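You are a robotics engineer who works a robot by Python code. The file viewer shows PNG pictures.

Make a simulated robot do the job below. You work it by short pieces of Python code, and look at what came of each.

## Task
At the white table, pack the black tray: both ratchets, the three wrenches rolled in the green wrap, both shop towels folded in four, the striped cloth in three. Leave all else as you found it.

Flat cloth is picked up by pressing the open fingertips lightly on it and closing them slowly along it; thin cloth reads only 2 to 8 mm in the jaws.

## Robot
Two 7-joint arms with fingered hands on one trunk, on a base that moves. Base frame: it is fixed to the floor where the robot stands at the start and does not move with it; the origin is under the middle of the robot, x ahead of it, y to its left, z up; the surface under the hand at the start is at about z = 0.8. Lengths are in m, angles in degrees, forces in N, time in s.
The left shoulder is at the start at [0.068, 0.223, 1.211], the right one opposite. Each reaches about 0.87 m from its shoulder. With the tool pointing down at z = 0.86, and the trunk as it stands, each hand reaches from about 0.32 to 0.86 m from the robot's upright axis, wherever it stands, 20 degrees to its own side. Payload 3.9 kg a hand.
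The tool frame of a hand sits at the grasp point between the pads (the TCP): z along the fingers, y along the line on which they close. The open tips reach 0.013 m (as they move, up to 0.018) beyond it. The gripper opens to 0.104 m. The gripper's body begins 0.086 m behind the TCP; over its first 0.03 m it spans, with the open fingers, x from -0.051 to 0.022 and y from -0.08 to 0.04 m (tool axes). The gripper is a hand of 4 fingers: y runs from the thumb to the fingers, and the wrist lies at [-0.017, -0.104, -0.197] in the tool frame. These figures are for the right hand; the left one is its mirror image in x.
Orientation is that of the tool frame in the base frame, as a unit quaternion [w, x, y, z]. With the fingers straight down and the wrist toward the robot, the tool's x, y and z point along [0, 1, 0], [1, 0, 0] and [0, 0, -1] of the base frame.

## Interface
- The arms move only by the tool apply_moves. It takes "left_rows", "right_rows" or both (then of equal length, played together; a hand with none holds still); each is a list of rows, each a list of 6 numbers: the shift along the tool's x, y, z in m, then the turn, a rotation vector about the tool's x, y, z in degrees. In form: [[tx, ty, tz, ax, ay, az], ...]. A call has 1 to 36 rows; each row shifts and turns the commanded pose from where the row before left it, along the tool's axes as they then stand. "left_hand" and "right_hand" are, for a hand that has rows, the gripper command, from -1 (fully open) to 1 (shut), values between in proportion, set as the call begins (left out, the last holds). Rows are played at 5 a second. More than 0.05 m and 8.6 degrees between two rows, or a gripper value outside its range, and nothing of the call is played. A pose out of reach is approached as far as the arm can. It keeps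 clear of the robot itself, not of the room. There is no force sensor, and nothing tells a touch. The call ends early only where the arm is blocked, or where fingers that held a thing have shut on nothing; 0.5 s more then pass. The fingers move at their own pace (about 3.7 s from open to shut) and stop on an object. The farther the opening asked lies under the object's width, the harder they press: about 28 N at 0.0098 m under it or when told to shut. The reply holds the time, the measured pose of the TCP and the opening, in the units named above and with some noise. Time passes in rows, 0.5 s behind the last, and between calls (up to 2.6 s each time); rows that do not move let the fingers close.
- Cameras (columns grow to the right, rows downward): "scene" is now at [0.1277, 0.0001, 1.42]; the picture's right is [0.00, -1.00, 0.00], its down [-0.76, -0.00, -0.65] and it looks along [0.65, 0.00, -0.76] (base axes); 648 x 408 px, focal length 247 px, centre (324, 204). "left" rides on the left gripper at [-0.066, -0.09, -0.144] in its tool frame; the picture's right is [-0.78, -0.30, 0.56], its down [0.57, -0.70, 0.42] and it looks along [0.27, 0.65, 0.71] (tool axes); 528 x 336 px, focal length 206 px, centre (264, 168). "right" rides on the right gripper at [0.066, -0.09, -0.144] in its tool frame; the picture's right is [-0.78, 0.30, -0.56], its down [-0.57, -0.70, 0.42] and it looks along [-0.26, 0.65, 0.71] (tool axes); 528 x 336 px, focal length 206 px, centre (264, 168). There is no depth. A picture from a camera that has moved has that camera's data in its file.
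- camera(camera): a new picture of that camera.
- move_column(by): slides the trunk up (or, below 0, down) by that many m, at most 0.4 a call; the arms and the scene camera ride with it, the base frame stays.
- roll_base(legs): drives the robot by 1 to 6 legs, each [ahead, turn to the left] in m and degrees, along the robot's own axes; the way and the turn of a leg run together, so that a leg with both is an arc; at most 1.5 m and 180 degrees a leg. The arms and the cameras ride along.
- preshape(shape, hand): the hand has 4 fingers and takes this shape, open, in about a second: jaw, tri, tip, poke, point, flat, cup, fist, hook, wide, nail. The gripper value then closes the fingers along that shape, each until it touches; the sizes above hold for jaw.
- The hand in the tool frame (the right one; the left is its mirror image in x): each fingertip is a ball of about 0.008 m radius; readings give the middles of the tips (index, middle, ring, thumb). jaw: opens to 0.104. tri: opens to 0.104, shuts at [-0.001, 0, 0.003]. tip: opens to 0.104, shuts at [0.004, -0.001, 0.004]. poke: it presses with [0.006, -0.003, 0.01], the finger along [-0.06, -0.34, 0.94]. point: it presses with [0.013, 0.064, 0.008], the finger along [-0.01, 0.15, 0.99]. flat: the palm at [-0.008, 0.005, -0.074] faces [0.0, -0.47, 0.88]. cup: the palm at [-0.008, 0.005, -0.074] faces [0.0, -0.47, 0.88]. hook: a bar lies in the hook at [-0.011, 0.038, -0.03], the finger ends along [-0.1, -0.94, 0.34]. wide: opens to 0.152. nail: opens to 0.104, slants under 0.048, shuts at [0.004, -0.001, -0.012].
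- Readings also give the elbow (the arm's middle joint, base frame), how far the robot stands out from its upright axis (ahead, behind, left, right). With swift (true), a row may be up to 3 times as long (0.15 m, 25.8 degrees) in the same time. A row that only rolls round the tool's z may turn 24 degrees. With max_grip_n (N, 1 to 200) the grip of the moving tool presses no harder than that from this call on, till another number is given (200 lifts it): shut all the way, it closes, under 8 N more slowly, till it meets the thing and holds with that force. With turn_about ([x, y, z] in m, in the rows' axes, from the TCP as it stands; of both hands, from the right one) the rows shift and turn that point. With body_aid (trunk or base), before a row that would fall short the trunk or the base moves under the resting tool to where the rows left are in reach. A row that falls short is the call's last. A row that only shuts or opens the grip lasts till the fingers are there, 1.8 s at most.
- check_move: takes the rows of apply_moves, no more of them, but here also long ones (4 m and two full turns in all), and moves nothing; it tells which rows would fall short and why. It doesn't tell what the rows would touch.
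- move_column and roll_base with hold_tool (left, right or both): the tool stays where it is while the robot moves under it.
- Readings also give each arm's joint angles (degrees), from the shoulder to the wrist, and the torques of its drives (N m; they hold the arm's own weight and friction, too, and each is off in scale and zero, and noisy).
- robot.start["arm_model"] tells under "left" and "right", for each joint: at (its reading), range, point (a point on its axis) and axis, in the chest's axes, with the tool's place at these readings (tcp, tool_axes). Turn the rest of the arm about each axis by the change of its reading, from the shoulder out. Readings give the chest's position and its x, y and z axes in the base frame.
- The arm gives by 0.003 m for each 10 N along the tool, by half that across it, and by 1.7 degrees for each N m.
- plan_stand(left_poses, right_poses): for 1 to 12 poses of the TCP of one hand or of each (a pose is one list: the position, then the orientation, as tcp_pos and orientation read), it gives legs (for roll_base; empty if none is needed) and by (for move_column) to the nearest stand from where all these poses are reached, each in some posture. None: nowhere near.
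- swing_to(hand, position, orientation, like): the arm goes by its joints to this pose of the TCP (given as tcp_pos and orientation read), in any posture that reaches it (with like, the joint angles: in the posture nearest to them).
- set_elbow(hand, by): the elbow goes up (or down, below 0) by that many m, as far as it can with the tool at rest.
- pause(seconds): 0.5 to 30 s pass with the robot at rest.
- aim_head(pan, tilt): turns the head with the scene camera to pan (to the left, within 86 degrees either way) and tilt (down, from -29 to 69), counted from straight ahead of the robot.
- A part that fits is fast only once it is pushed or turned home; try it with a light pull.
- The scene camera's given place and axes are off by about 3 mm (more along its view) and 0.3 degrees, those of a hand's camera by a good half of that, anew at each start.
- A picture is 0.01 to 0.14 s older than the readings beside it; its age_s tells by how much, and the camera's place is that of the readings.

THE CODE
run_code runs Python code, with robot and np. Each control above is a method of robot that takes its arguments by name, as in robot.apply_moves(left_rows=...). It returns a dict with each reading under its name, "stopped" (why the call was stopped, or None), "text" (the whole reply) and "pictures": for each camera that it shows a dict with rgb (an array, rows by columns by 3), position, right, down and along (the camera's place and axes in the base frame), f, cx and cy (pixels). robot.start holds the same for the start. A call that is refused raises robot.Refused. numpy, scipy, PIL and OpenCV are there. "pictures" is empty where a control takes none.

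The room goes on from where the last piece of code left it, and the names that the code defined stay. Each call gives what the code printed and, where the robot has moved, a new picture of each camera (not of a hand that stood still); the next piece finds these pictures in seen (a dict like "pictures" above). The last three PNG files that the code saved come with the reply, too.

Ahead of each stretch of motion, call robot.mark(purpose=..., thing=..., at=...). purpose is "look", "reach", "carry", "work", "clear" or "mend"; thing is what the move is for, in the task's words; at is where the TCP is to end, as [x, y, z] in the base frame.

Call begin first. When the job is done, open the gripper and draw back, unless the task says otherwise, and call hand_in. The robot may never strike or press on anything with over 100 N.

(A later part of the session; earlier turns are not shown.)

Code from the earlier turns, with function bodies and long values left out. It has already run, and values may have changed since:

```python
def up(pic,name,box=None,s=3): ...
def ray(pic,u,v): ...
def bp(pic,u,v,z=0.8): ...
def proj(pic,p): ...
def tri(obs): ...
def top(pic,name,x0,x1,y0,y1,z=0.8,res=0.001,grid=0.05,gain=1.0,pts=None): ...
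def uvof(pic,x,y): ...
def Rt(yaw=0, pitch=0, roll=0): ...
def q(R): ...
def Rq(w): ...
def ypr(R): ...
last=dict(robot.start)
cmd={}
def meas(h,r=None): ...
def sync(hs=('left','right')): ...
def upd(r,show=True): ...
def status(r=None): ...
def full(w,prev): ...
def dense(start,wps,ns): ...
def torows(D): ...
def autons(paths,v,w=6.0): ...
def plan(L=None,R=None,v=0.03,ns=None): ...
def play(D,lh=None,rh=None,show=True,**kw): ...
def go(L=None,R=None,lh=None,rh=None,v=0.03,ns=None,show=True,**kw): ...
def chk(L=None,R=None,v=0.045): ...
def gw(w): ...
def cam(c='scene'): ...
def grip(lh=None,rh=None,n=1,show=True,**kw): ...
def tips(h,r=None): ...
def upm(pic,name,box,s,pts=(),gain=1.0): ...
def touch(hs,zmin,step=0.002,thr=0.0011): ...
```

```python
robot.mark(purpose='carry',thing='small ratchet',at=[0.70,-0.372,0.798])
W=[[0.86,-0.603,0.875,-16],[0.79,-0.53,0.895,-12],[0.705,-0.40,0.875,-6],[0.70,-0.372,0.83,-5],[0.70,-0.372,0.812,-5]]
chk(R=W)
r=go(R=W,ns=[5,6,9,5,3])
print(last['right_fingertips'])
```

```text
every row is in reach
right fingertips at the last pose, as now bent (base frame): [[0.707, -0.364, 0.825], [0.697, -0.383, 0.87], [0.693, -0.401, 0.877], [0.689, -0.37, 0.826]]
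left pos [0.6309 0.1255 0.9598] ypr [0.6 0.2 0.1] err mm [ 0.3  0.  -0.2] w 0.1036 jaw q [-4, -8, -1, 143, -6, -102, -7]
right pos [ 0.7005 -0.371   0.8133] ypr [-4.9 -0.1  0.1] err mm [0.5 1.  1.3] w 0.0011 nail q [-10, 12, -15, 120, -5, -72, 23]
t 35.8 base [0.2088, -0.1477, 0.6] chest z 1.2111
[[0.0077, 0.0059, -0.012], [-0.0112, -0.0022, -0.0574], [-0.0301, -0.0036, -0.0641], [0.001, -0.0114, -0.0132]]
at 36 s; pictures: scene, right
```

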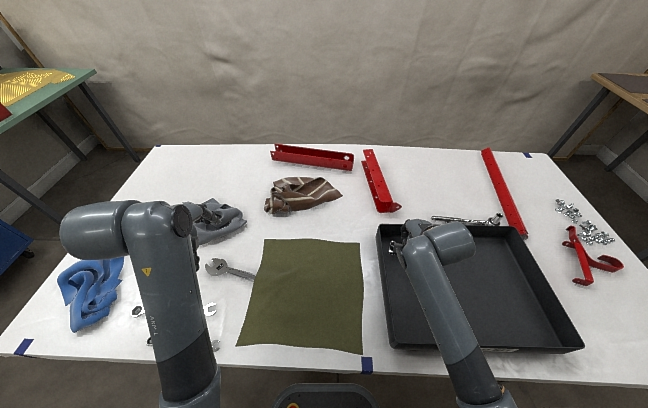

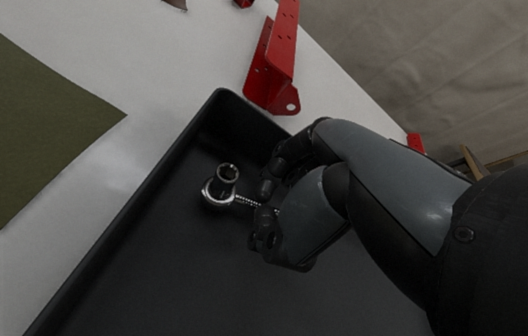

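```python
r=go(R=[[0.70,-0.372,0.797]],ns=[3])
robot.mark(purpose='clear',thing='small ratchet',at=[0.72,-0.42,0.89])
r=grip(rh=gw(0.026),show=False)
r=go(R=[[0.70,-0.374,0.85],[0.74,-0.46,0.90,-6,2,0]],ns=[3,4],show=False)
robot.mark(purpose='reach',thing='big ratchet',at=[0.814,-0.593,0.808])
upd(robot.preshape(shape='jaw',hand='right'),False)
r=go(R=[[0.805,-0.575,0.895],[0.814,-0.593,0.86,-6,2,0]],rh=gw(0.046),ns=[7,4])
print(last['right_fingertips']); print(tips('right'))
H5=cam('right')
top(H5,'a.png',0.70,0.90,-0.72,-0.44,z=0.806,res=0.00025,grid=0.01,gain=1.3,pts=tips('right'))
```

```text
left pos [0.6301 0.1256 0.9601] ypr [0.6 0.2 0.1] err mm [-0.5  0.1  0.1] w 0.1036 jaw q [-4, -8, -1, 143, -6, -102, -7]
right pos [ 0.7009 -0.3712  0.8016] ypr [-4.9  0.2  0.1] err mm [0.9 0.8 4.6] w 0.0017 nail q [-11, 11, -15, 118, -5, -70, 23]
t 36.7 base [0.2088, -0.1477, 0.6] chest z 1.2112
left pos [0.6308 0.1255 0.9598] ypr [0.6 0.2 0.1] err mm [ 0.2  0.  -0.2] w 0.1036 jaw q [-4, -8, -1, 143, -6, -102, -7]
right pos [ 0.8143 -0.5924  0.8599] ypr [-5.8  2.  -0.2] err mm [ 0.3  0.6 -0.1] w 0.0451 jaw q [12, 27, 11, 93, 24, -70, 1]
t 45.1 base [0.2088, -0.1477, 0.6] chest z 1.2113
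[[0.01, 0.0309, 0.0036], [-0.0109, 0.0312, 0.004], [-0.0314, 0.0307, 0.0011], [0.0006, -0.0321, 0.0032]]
[[ 0.84616081 -0.58561778  0.85731921]
 [ 0.84434523 -0.6064425   0.85701165]
 [ 0.84166406 -0.62676368  0.85997322]
 [ 0.78255356 -0.58856561  0.85560223]]
at 45 s; pictures: scene, right, a.png
```

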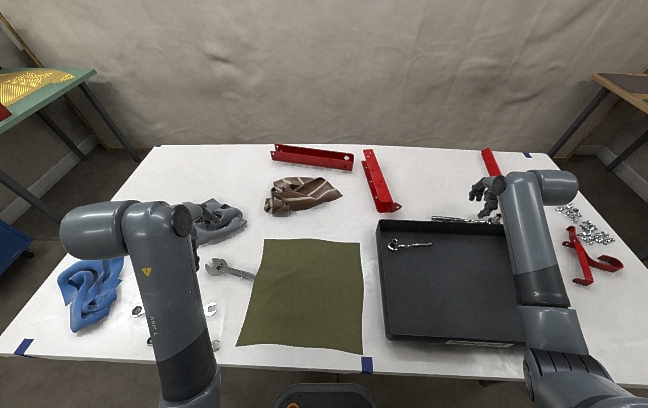

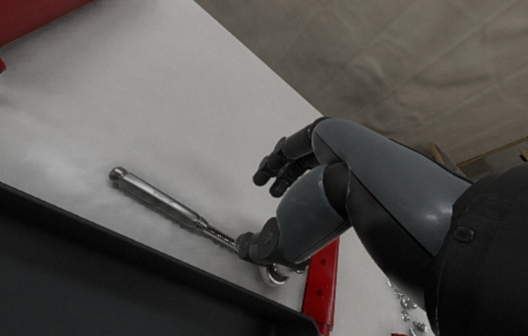

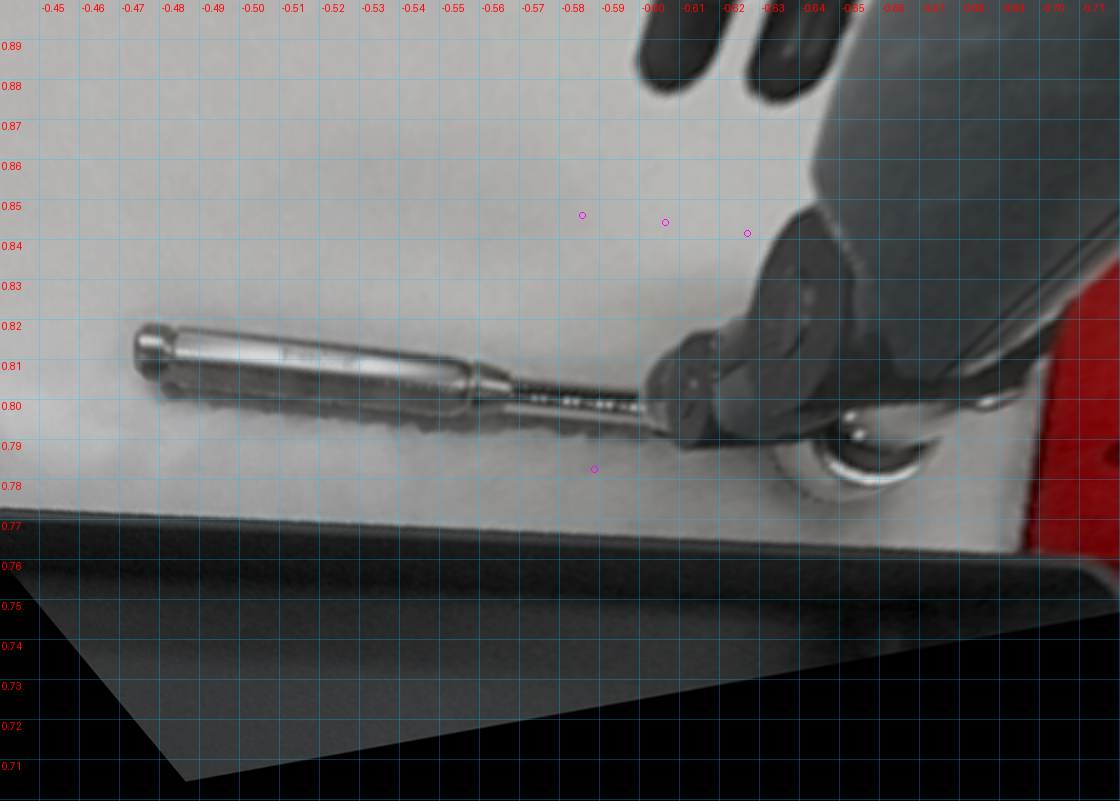

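```python
r=go(R=[[0.814,-0.593,0.815,-6,1,0]],ns=[5])
e=meas('right')[:3]-cmd['right'][:3]
if np.abs(e).max()<0.0012:
    r=go(R=[[None,None,0.8072]],ns=[2])
    print(tips('right'))
    if abs(meas('right')[0]-cmd['right'][0])<0.0015:
        r=grip(rh=1,n=1,max_grip_n=20)
        print(last['right_fingertips']); print(tips('right'))
upm(cam('right'),'a.png',(160,130,350,290),7,tips('right'),1.6)
```

```text
left pos [0.6307 0.1255 0.9598] ypr [0.6 0.2 0.1] err mm [ 0.1  0.  -0.2] w 0.1036 jaw q [-4, -8, -1, 143, -6, -102, -7]
right pos [ 0.8143 -0.5923  0.8149] ypr [-6.2  0.8  0.2] err mm [ 0.3  0.7 -0.1] w 0.0451 jaw q [11, 26, 10, 87, 24, -65, 1]
t 46.7 base [0.2088, -0.1477, 0.6] chest z 1.2113
left pos [0.6303 0.1259 0.96  ] ypr [0.6 0.2 0.1] err mm [-0.3  0.4  0. ] w 0.1036 jaw q [-4, -8, -1, 143, -6, -102, -7]
right pos [ 0.8144 -0.5923  0.81  ] ypr [-6.3  0.8  0.2] err mm [0.4 0.7 2.8] w 0.0454 jaw q [11, 25, 9, 86, 23, -64, 0]
t 47.3 base [0.2088, -0.1477, 0.6] chest z 1.2113
[[ 0.8462615  -0.58575746  0.80686792]
 [ 0.84426385 -0.60656245  0.80639682]
 [ 0.84146809 -0.62688849  0.80921565]
 [ 0.78261027 -0.58816098  0.80635424]]
left pos [0.6303 0.1259 0.96  ] ypr [0.6 0.2 0.1] err mm [-0.3  0.4  0. ] w 0.1036 jaw q [-4, -8, -1, 143, -6, -102, -7]
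right pos [ 0.8141 -0.5922  0.8102] ypr [-6.2  1.   0.2] err mm [0.1 0.8 3. ] w 0.0025 jaw q [11, 25, 10, 87, 23, -64, 0]
t 50.0 base [0.2088, -0.1477, 0.6] chest z 1.2112
[[0.0066, 0.0007, 0.0031], [-0.0106, 0.001, 0.0011], [-0.0291, 0.0002, 0.0003], [-0.0003, -0.0182, 0.0014]]
[[ 0.81555708 -0.58570737  0.80713688]
 [ 0.81397545 -0.60284397  0.80907735]
 [ 0.81118135 -0.62115267  0.80979467]
 [ 0.79599951 -0.59054175  0.80849342]]
at 50 s; pictures: scene, right, a.png
```

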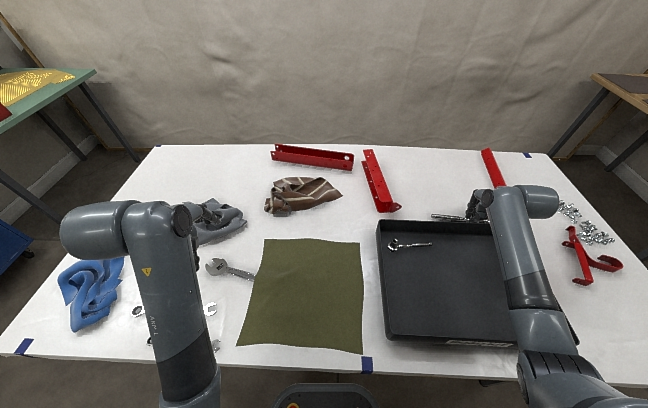

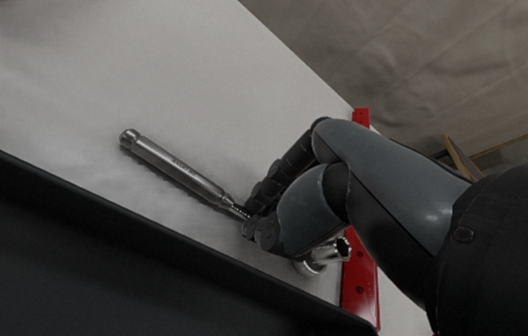

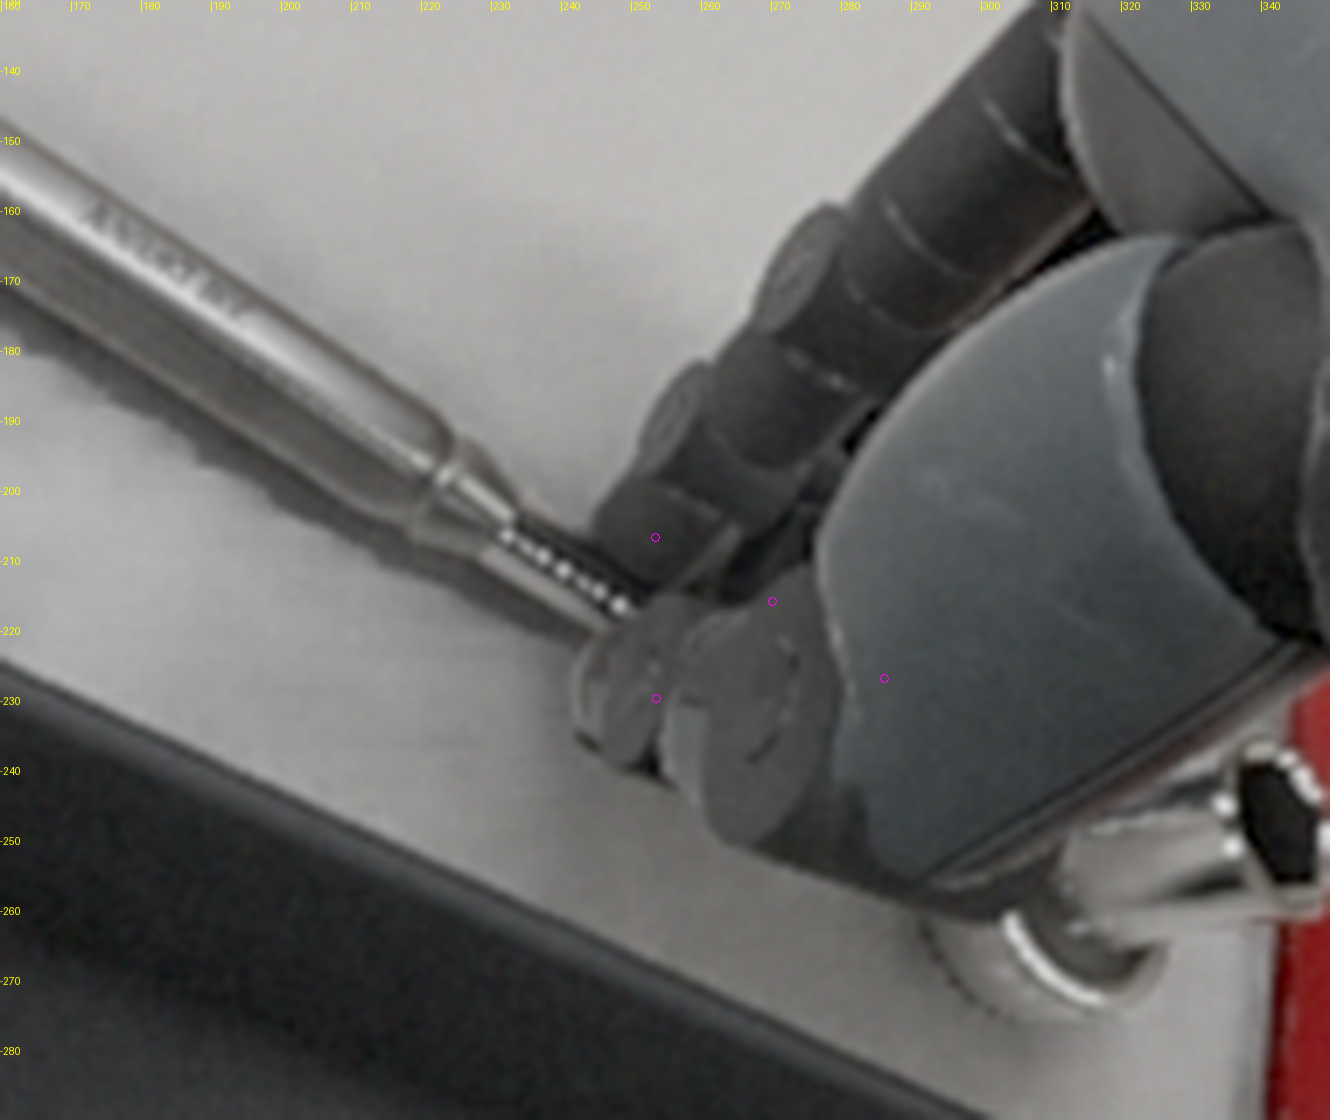

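```python
robot.mark(purpose='carry',thing='big ratchet',at=[0.70,-0.575,0.82])
r=go(R=[[0.816,-0.593,0.826]],ns=[5])
print(last['right_fingertips'])
upm(cam('right'),'a.png',(100,110,370,300),5,tips('right'),1.6)
```

```text
time: 51.3
left_tcp_pos: [0.6307, 0.1257, 0.9599]
left_orientation: [0.001, 0.703, 0.711, 0.002]
left_grip_width: 0.1036
left_shape: jaw
left_fingertips: [[-0.012, 0.0597, 0.0039], [0.011, 0.0611, 0.0038], [0.0355, 0.0601, -0.0003], [0.0001, -0.0595, 0.0007]]
left_joint angles: [-4.2, -7.7, -1.0, 143.3, -5.7, -101.9, -6.8]
left_joint torques: [6.07, -0.79, -1.51, 5.74, -0.39, 0.69, -0.09]
left_elbow: [0.288, 0.0413, 0.923]
right_tcp_pos: [0.8157, -0.5925, 0.8264]
right_orientation: [0.005, 0.744, 0.668, 0.007]
right_grip_width: 0.0
right_shape: jaw
right_fingertips: [[0.0072, 0.0002, 0.0033], 
STOPPED: stopped in row 5 (right hand): the held thing left the tool; the commanded pose is now the measured one
left pos [0.6307 0.1257 0.9599] ypr [0.6 0.2 0.1] err mm [ 0.1  0.2 -0.1] w 0.1036 jaw q [-4, -8, -1, 143, -6, -102, -7]
right pos [ 0.8157 -0.5925  0.8264] ypr [-6.2  1.   0.2] err mm [0. 0. 0.] w 0.0 jaw q [12, 26, 10, 88, 24, -66, 1]
t 51.3 base [0.2088, -0.1477, 0.6] chest z 1.2111
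[[0.0072, 0.0002, 0.0033], [-0.0109, -0.0002, 0.0013], [-0.0286, 0.0008, -0.0007], [-0.0012, -0.008, 0.0009]]
at 51 s; pictures: scene, right, a.png
```

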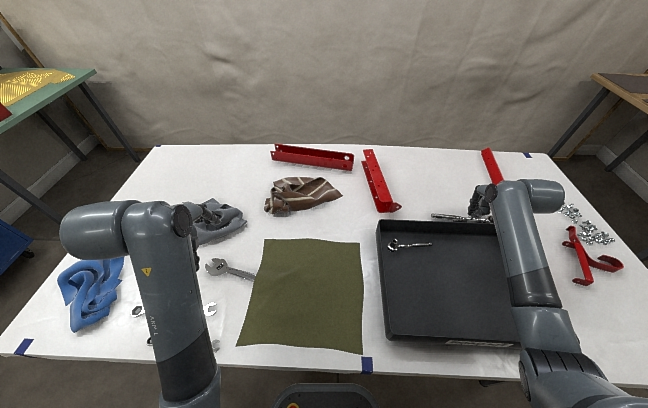

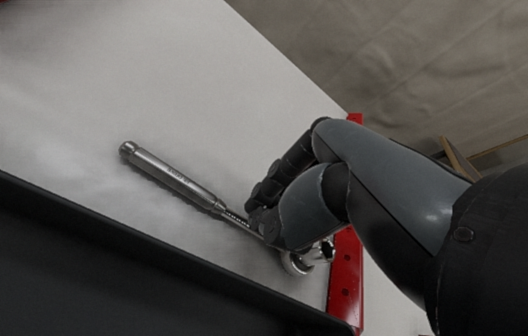

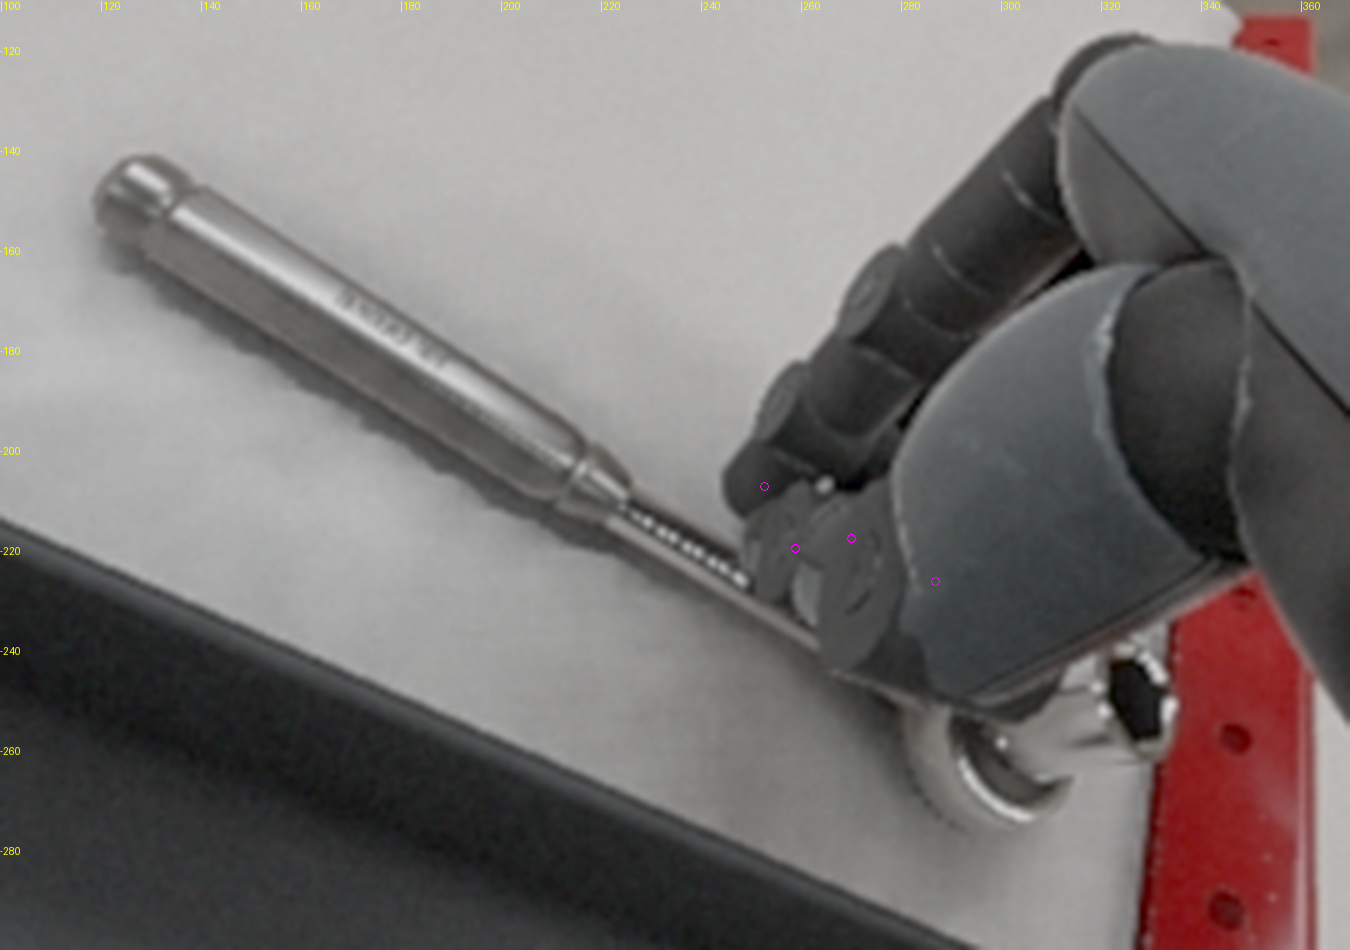

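```python
H6=seen['right']
top(H6,'b.png',0.72,0.88,-0.70,-0.46,z=0.805,res=0.00025,grid=0.01,gain=1.3)
robot.mark(purpose='mend',thing='big ratchet',at=[0.818,-0.60,0.79])
r=go(R=[[0.824,-0.595,0.878,-6,0,0]],ns=[3],show=False)
upd(robot.preshape(shape='nail',hand='right'),False)
r=go(R=[[0.821,-0.599,0.872],[0.82,-0.60,0.85]],rh=gw(0.038),ns=[7,3])
print(last['right_fingertips']); print(tips('right'))
H7=cam('right')
top(H7,'a.png',0.72,0.88,-0.70,-0.46,z=0.805,res=0.00025,grid=0.01,gain=1.3,pts=tips('right'))
print(H7['position'])
```

```text
left pos [0.6308 0.1255 0.9598] ypr [0.6 0.2 0.1] err mm [ 0.2  0.  -0.2] w 0.1036 jaw q [-4, -8, -1, 143, -6, -102, -7]
right pos [ 0.8206 -0.5998  0.8496] ypr [-5.8 -0.3  0.2] err mm [ 0.6  0.2 -0.4] w 0.0378 nail q [14, 28, 10, 88, 26, -70, 1]
t 57.1 base [0.2088, -0.1477, 0.6] chest z 1.2111
[[0.0098, 0.0258, -0.0123], [-0.0107, -0.0034, -0.0454], [-0.0302, -0.0064, -0.0542], [-0.0001, -0.027, -0.0123]]
[[ 0.84731234 -0.59272979  0.86182427]
 [ 0.8163118  -0.61030082  0.89497129]
 [ 0.81137911 -0.62943358  0.90370606]
 [ 0.79377958 -0.59720814  0.86201964]]
[ 0.7395 -0.5255  0.9935]
at 57 s; pictures: scene, right, b.png, a.png
```

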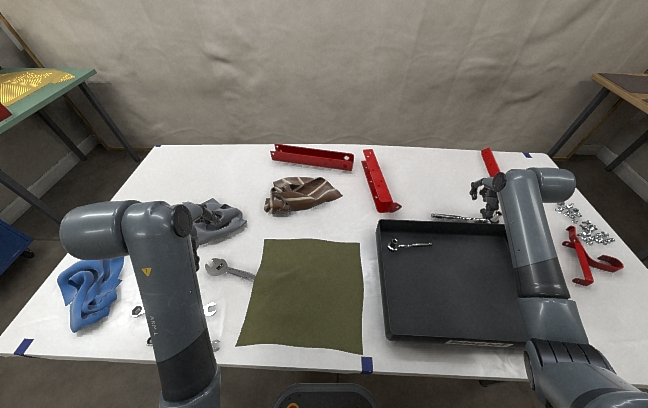

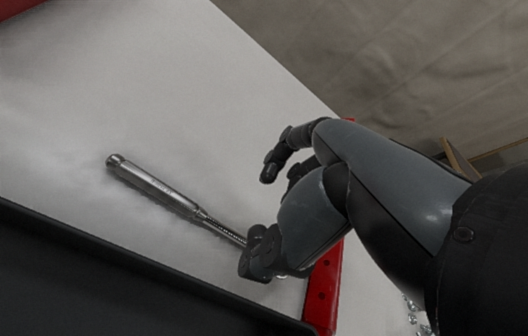

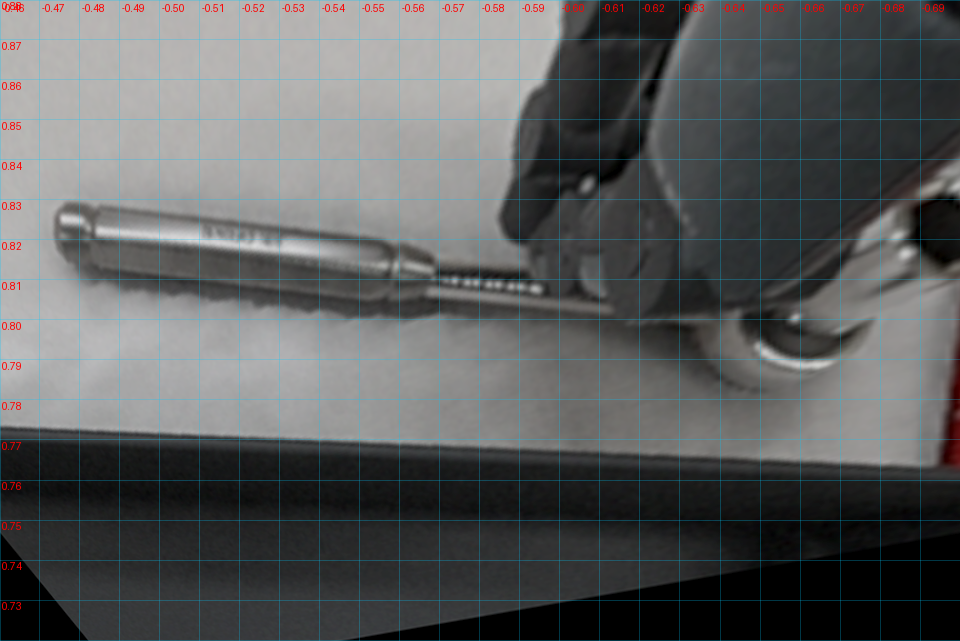

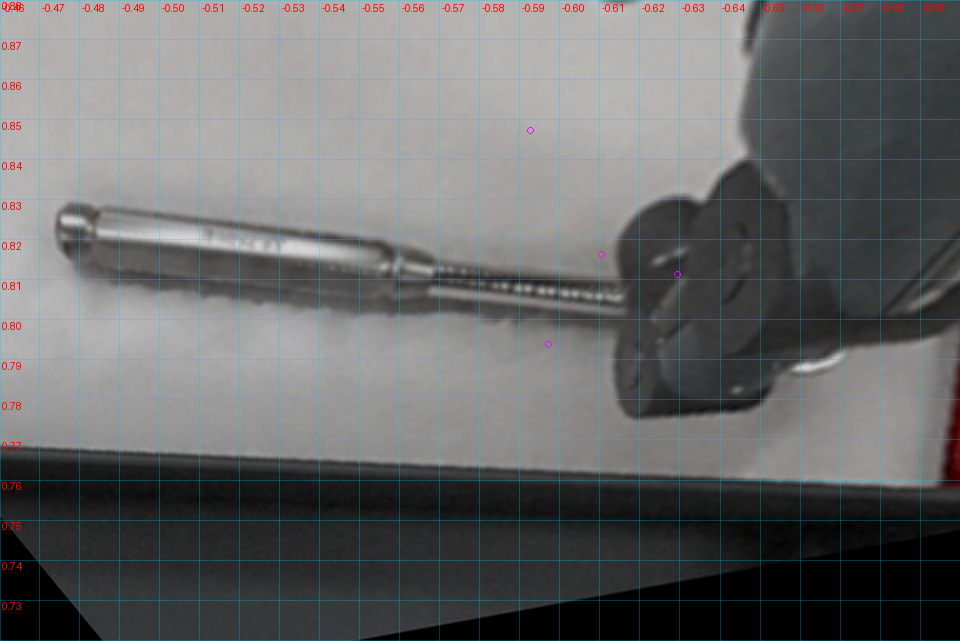

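```python
r=go(R=[[0.817,-0.603,0.835,-6.5,0,0],[0.817,-0.603,0.80]],ns=[2,4])
e=meas('right')[:3]-cmd['right'][:3]
if np.abs(e).max()<0.0013:
    r=go(R=[[None,None,0.791]],ns=[2])
    print(tips('right'))
    r=go(R=[[0.8125,None,0.7905]],rh=gw(0.02),ns=[4],max_grip_n=10)
    r=grip(rh=1,n=1,max_grip_n=12)
    print(last['right_fingertips']); print(tips('right'))
upm(cam('right'),'a.png',(160,130,350,290),7,tips('right'),1.6)
```

```text
left pos [0.6308 0.1255 0.9598] ypr [0.6 0.2 0.1] err mm [ 0.2  0.  -0.2] w 0.1036 jaw q [-4, -8, -1, 143, -6, -102, -7]
right pos [ 0.8174 -0.6031  0.7999] ypr [-6.7 -0.2  0.1] err mm [ 0.4 -0.1 -0.1] w 0.0378 nail q [13, 26, 9, 83, 24, -63, 0]
t 59.0 base [0.2088, -0.1477, 0.6] chest z 1.2111
left pos [0.6309 0.1255 0.9598] ypr [0.6 0.2 0.1] err mm [ 0.3  0.  -0.2] w 0.1036 jaw q [-4, -8, -1, 143, -6, -102, -7]
right pos [ 0.8169 -0.6036  0.7922] ypr [-6.7 -0.2  0.1] err mm [-0.1 -0.6  1.2] w 0.0381 nail q [12, 26, 9, 82, 24, -62, -1]
t 59.7 base [0.2088, -0.1477, 0.6] chest z 1.2111
[[ 0.84372193 -0.59691277  0.8043998 ]
 [ 0.81245759 -0.61390303  0.83760179]
 [ 0.80722861 -0.63293144  0.84639198]
 [ 0.79012583 -0.60055433  0.80461642]]
time: 61.4
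left_tcp_pos: [0.6308, 0.1256, 0.9599]
left_orientation: [0.001, 0.703, 0.711, 0.002]
left_grip_width: 0.1036
left_shape: jaw
left_fingertips: [[-0.012, 0.0597, 0.0039], [0.011, 0.0611, 0.0038], [0.0355, 0.0601, -0.0003], [0.0001, -0.0595, 0.0007]]
left_joint angles: [-4.2, -7.7, -1.0, 143.3, -5.7, -101.9, -6.8]
left_joint torques: [6.19, -0.79, -1.58, 5.87, -0.41, 0.66, -0.05]
left_elbow: [0.288, 0.0413, 0.923]
right_tcp_pos: [0.8146, -0.6031, 0.7922]
right_orientation: [-0.002, 0.747, 0.664, -0.001]
right_grip_width: 0.0193
right_shape: nail
right_fingertips: [[0.0087, 0.0173, -0.
STOPPED: stopped in row 3 (right hand): the held thing left the tool; the commanded pose is now the measured one
left pos [0.6308 0.1256 0.9599] ypr [0.6 0.2 0.1] err mm [ 0.2  0.1 -0.1] w 0.1036 jaw q [-4, -8, -1, 143, -6, -102, -7]
right pos [ 0.8146 -0.6031  0.7922] ypr [-6.7 -0.2  0.1] err mm [0. 0. 0.] w 0.0193 nail q [12, 26, 9, 82, 24, -62, -1]
t 61.4 base [0.2088, -0.1477, 0.6] chest z 1.2111
left pos [0.6309 0.1254 0.9598] ypr [0.6 0.2 0.1] err mm [ 0.3 -0.1 -0.2] w 0.1036 jaw q [-4, -8, -1, 143, -6, -102, -7]
right pos [ 0.8144 -0.6033  0.7917] ypr [-6.8 -0.3  0.1] err mm [-0.2 -0.2 -0.5] w 0.0048 nail q [12, 26, 9, 82, 24, -62, 0]
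t 62.9 base [0.2088, -0.1477, 0.6] chest z 1.2111
[[0.0073, 0.006, -0.0128], [-0.0102, -0.0035, -0.0503], [-0.0302, -0.0073, -0.0587], [-0.0003, -0.0146, -0.0147]]
[[ 0.82129324 -0.59680326  0.80448302]
 [ 0.80999089 -0.61317197  0.84199397]
 [ 0.80389241 -0.63260687  0.85036616]
 [ 0.79994816 -0.60191347  0.80648384]]
at 63 s; pictures: scene, right, a.png
```

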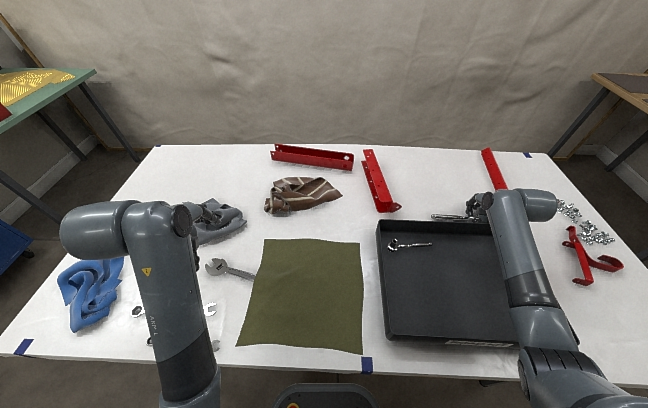

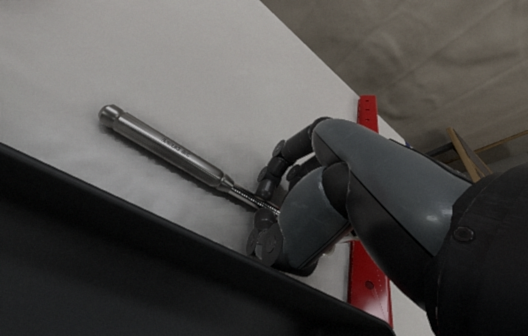

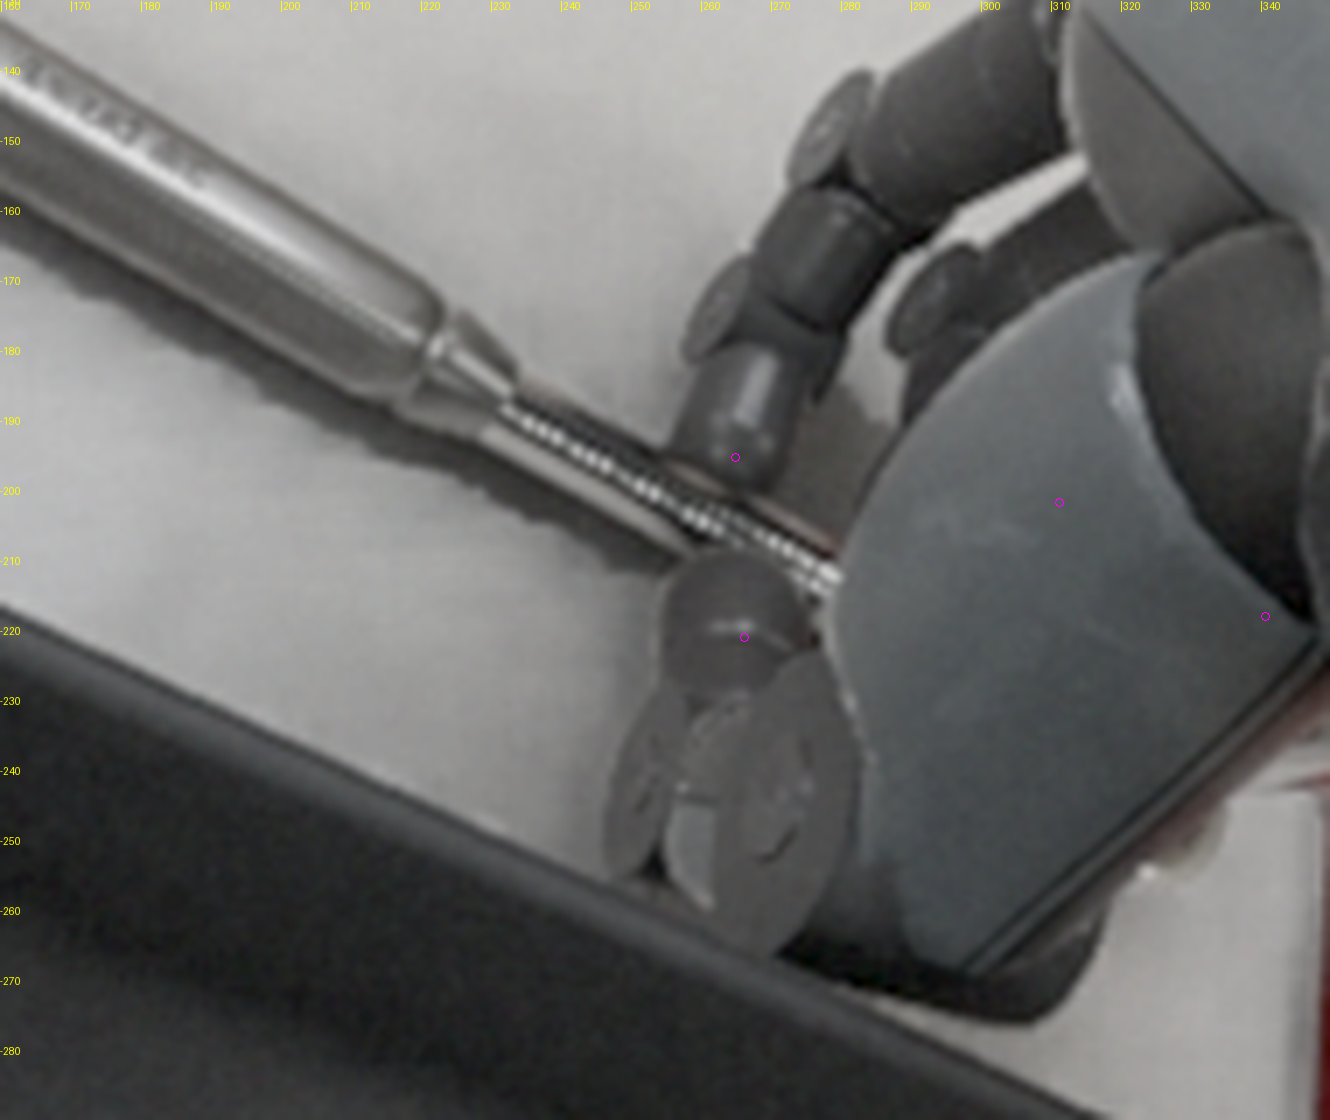

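```python
robot.mark(purpose='carry',thing='big ratchet',at=[0.685,-0.585,0.80])
r=go(R=[[0.818,-0.603,0.822]],ns=[6])
print(last['right_fingertips'])
upm(cam('right'),'a.png',(80,90,370,300),4,tips('right'),1.6)
```

```text
left pos [0.6311 0.1252 0.9598] ypr [0.6 0.2 0.2] err mm [ 0.5 -0.3 -0.2] w 0.1036 jaw q [-4, -8, -1, 143, -6, -102, -7]
right pos [ 0.8179 -0.6034  0.8221] ypr [-6.8 -0.2  0.1] err mm [-0.1 -0.4  0.1] w 0.0 nail q [13, 27, 10, 86, 24, -66, 1]
t 64.8 base [0.2088, -0.1477, 0.6] chest z 1.2111
[[0.0078, 0.0049, -0.0114], [-0.0111, -0.0022, -0.0577], [-0.0302, -0.0053, -0.0636], [0.0001, -0.0114, -0.0124]]
at 65 s; pictures: scene, right, a.png
```

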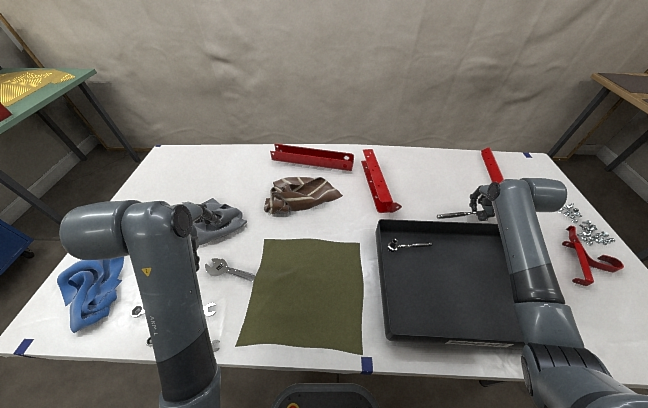

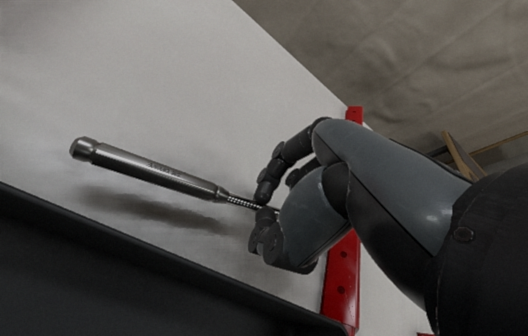

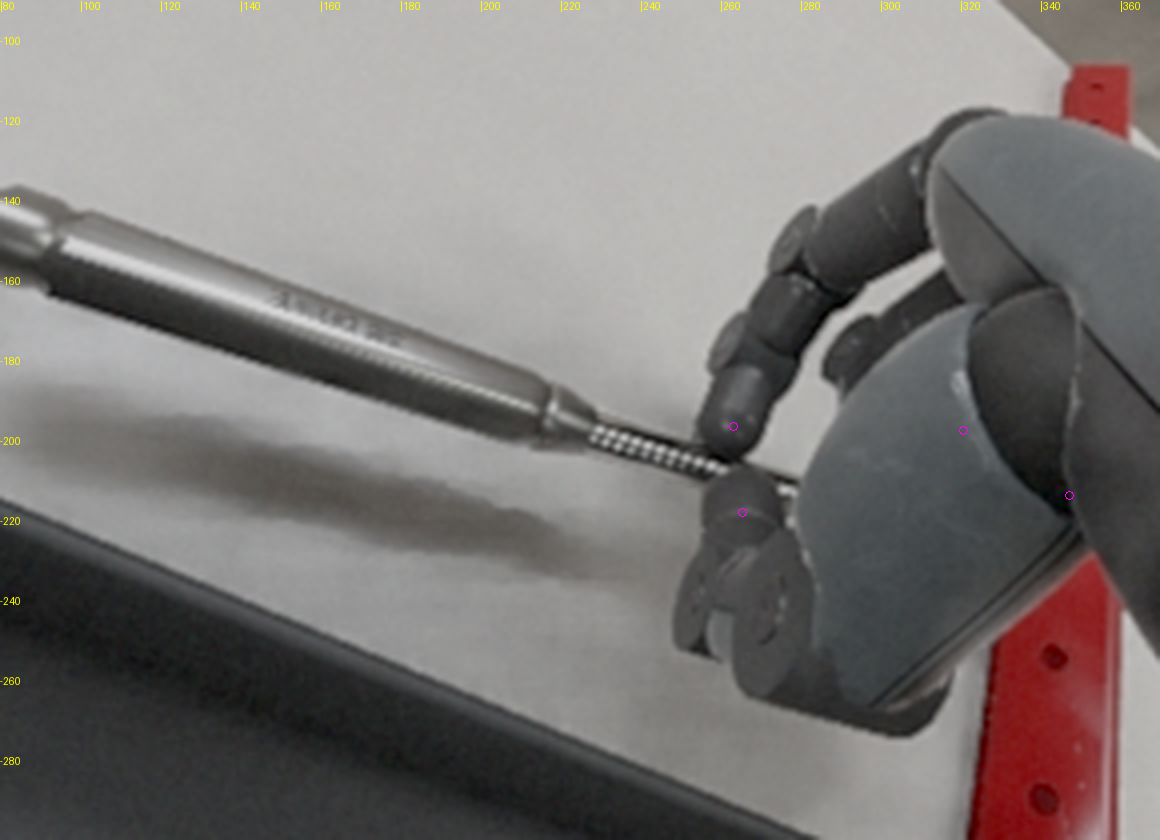

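```python
Sx,Hx=seen['scene'],seen['right']
upm(Sx,'b.png',(365,190,535,270),8,tips('right'))
print(tri([(Hx,73,147),(Sx,437.5,216.3)]))
top(Sx,'a.png',0.42,0.82,-0.72,-0.25,z=0.857,res=0.0005,grid=0.02,gain=1.5)
```

```text
(array([ 0.7953826 , -0.47601195,  0.83549186]), [array([ 1.1, -4.6]), array([0.3, 0.8])])
at 65 s; pictures: b.png, a.png
```

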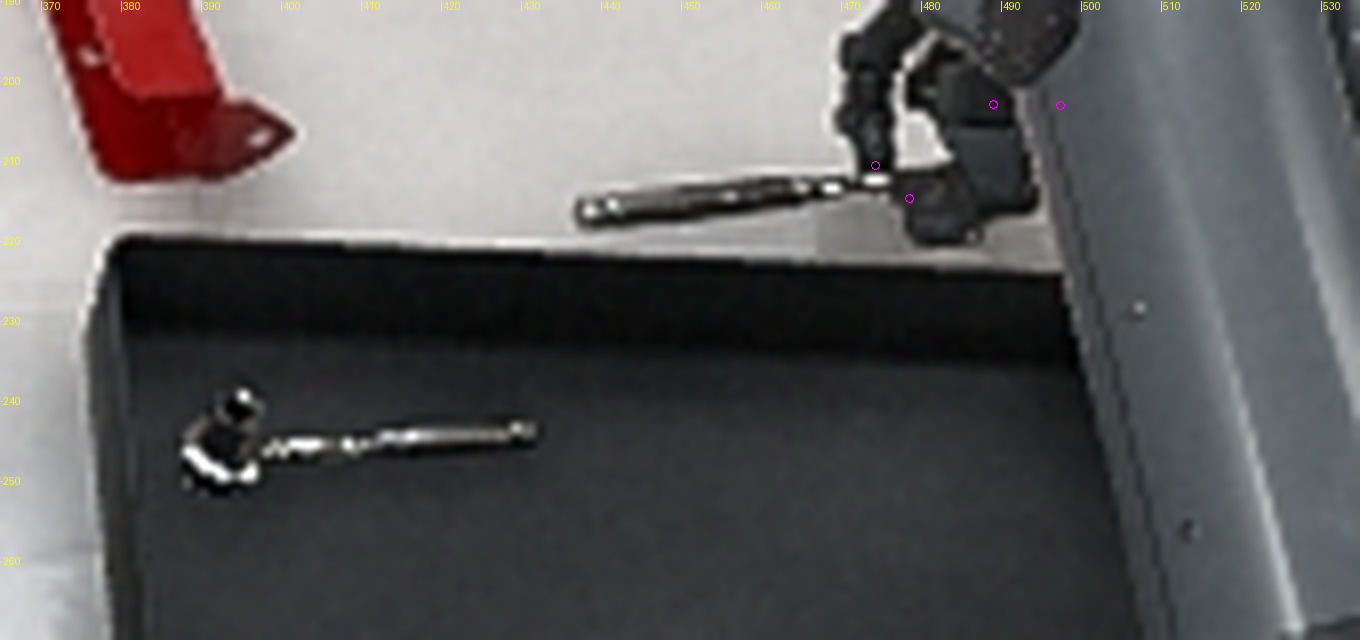

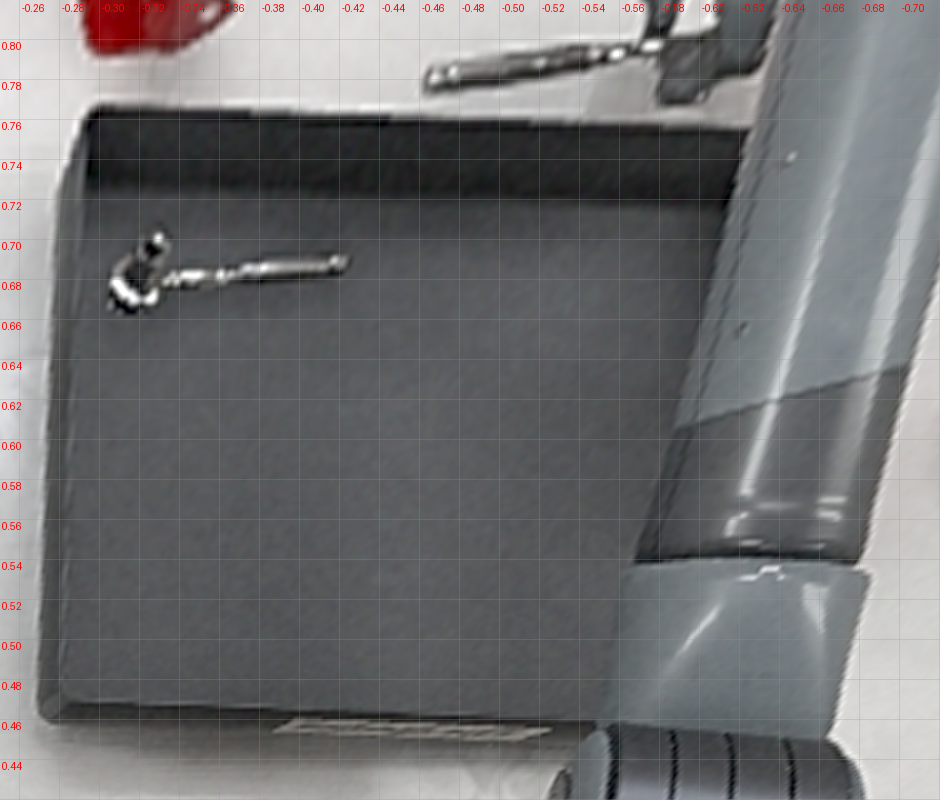

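```python
W=[[0.82,-0.602,0.872,-9],[0.76,-0.592,0.89,-15],[0.688,-0.581,0.868,-19],[0.685,-0.58,0.825,-19],[0.685,-0.58,0.804,-19]]
r=go(R=W,ns=[6,5,6,5,3])
print(last['right_fingertips'])
if not r['stopped'] and meas('right')[2]-cmd['right'][2]<0.001:
    r=go(R=[[None,None,0.797]],ns=[2])
```

```text
left pos [0.6311 0.1253 0.9597] ypr [0.6 0.2 0.2] err mm [ 0.5 -0.2 -0.3] w 0.1036 jaw q [-4, -8, -1, 143, -6, -102, -7]
right pos [ 0.6857 -0.5805  0.8035] ypr [-19.1  -0.    0. ] err mm [ 0.7 -0.5 -0.5] w 0.0 nail q [-11, 16, 12, 112, 11, -68, 13]
t 70.2 base [0.2088, -0.1477, 0.6] chest z 1.2111
[[0.0078, 0.0049, -0.0114], [-0.0111, -0.0022, -0.0577], [-0.0297, -0.0037, -0.0654], [0.0001, -0.0114, -0.0124]]
left pos [0.6302 0.126  0.9599] ypr [0.6 0.2 0.1] err mm [-0.4  0.5 -0.1] w 0.1036 jaw q [-4, -8, -1, 143, -6, -102, -7]
right pos [ 0.6855 -0.5807  0.8013] ypr [-19.1   0.2   0. ] err mm [ 0.5 -0.7  4.3] w 0.0008 nail q [-11, 16, 12, 112, 11, -67, 13]
t 70.8 base [0.2088, -0.1477, 0.6] chest z 1.2115
at 71 s; pictures: scene, right
```

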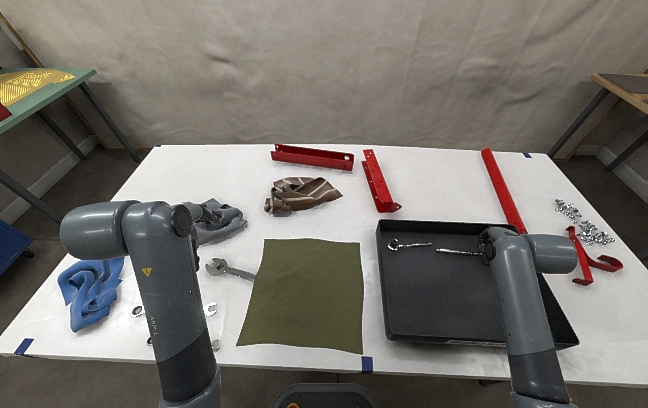

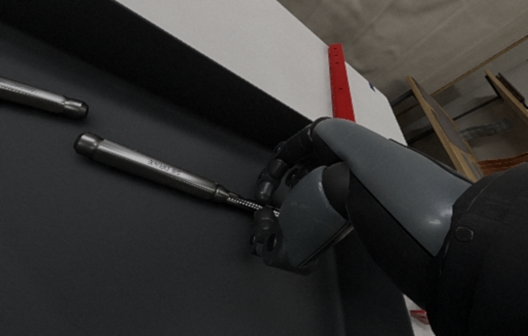

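```python
robot.mark(purpose='clear',thing='big ratchet',at=[0.67,-0.54,0.93])
r=go(R=[[0.684,-0.58,0.8005]],ns=[5],rh=gw(0.022),show=False)
r=go(R=[[0.682,-0.578,0.85,-18],[0.67,-0.53,0.93,-5]],ns=[4,4],show=False)
robot.mark(purpose='reach',thing='wrenches',at=[0.505,0.125,0.96])
r=robot.roll_base(legs=[[-0.125,0]]); upd(r,False); sync(); status(r)
upd(robot.preshape(shape='nail',hand='left'),False)
S=cam(); HL=cam('left')
top(S,'a.png',0.38,0.9,-0.72,0.45,res=0.0008,z=0.8)
top(HL,'b.png',0.42,0.78,-0.1,0.36,z=0.803,res=0.0004,grid=0.02)
```

```text
left pos [0.5062 0.1226 0.9605] ypr [0.5 0.2 0.1] err mm [0. 0. 0.] w 0.1036 jaw q [-4, -8, -1, 143, -6, -102, -7]
right pos [ 0.5443 -0.5331  0.9305] ypr [-5.2 -0.   0.2] err mm [0. 0. 0.] w 0.0238 nail q [-9, 23, 14, 132, 24, -88, 8]
t 76.6 base [0.089, -0.1469, 0.9] chest z 1.2112
at 77 s; pictures: scene, right, left, a.png, b.png
```

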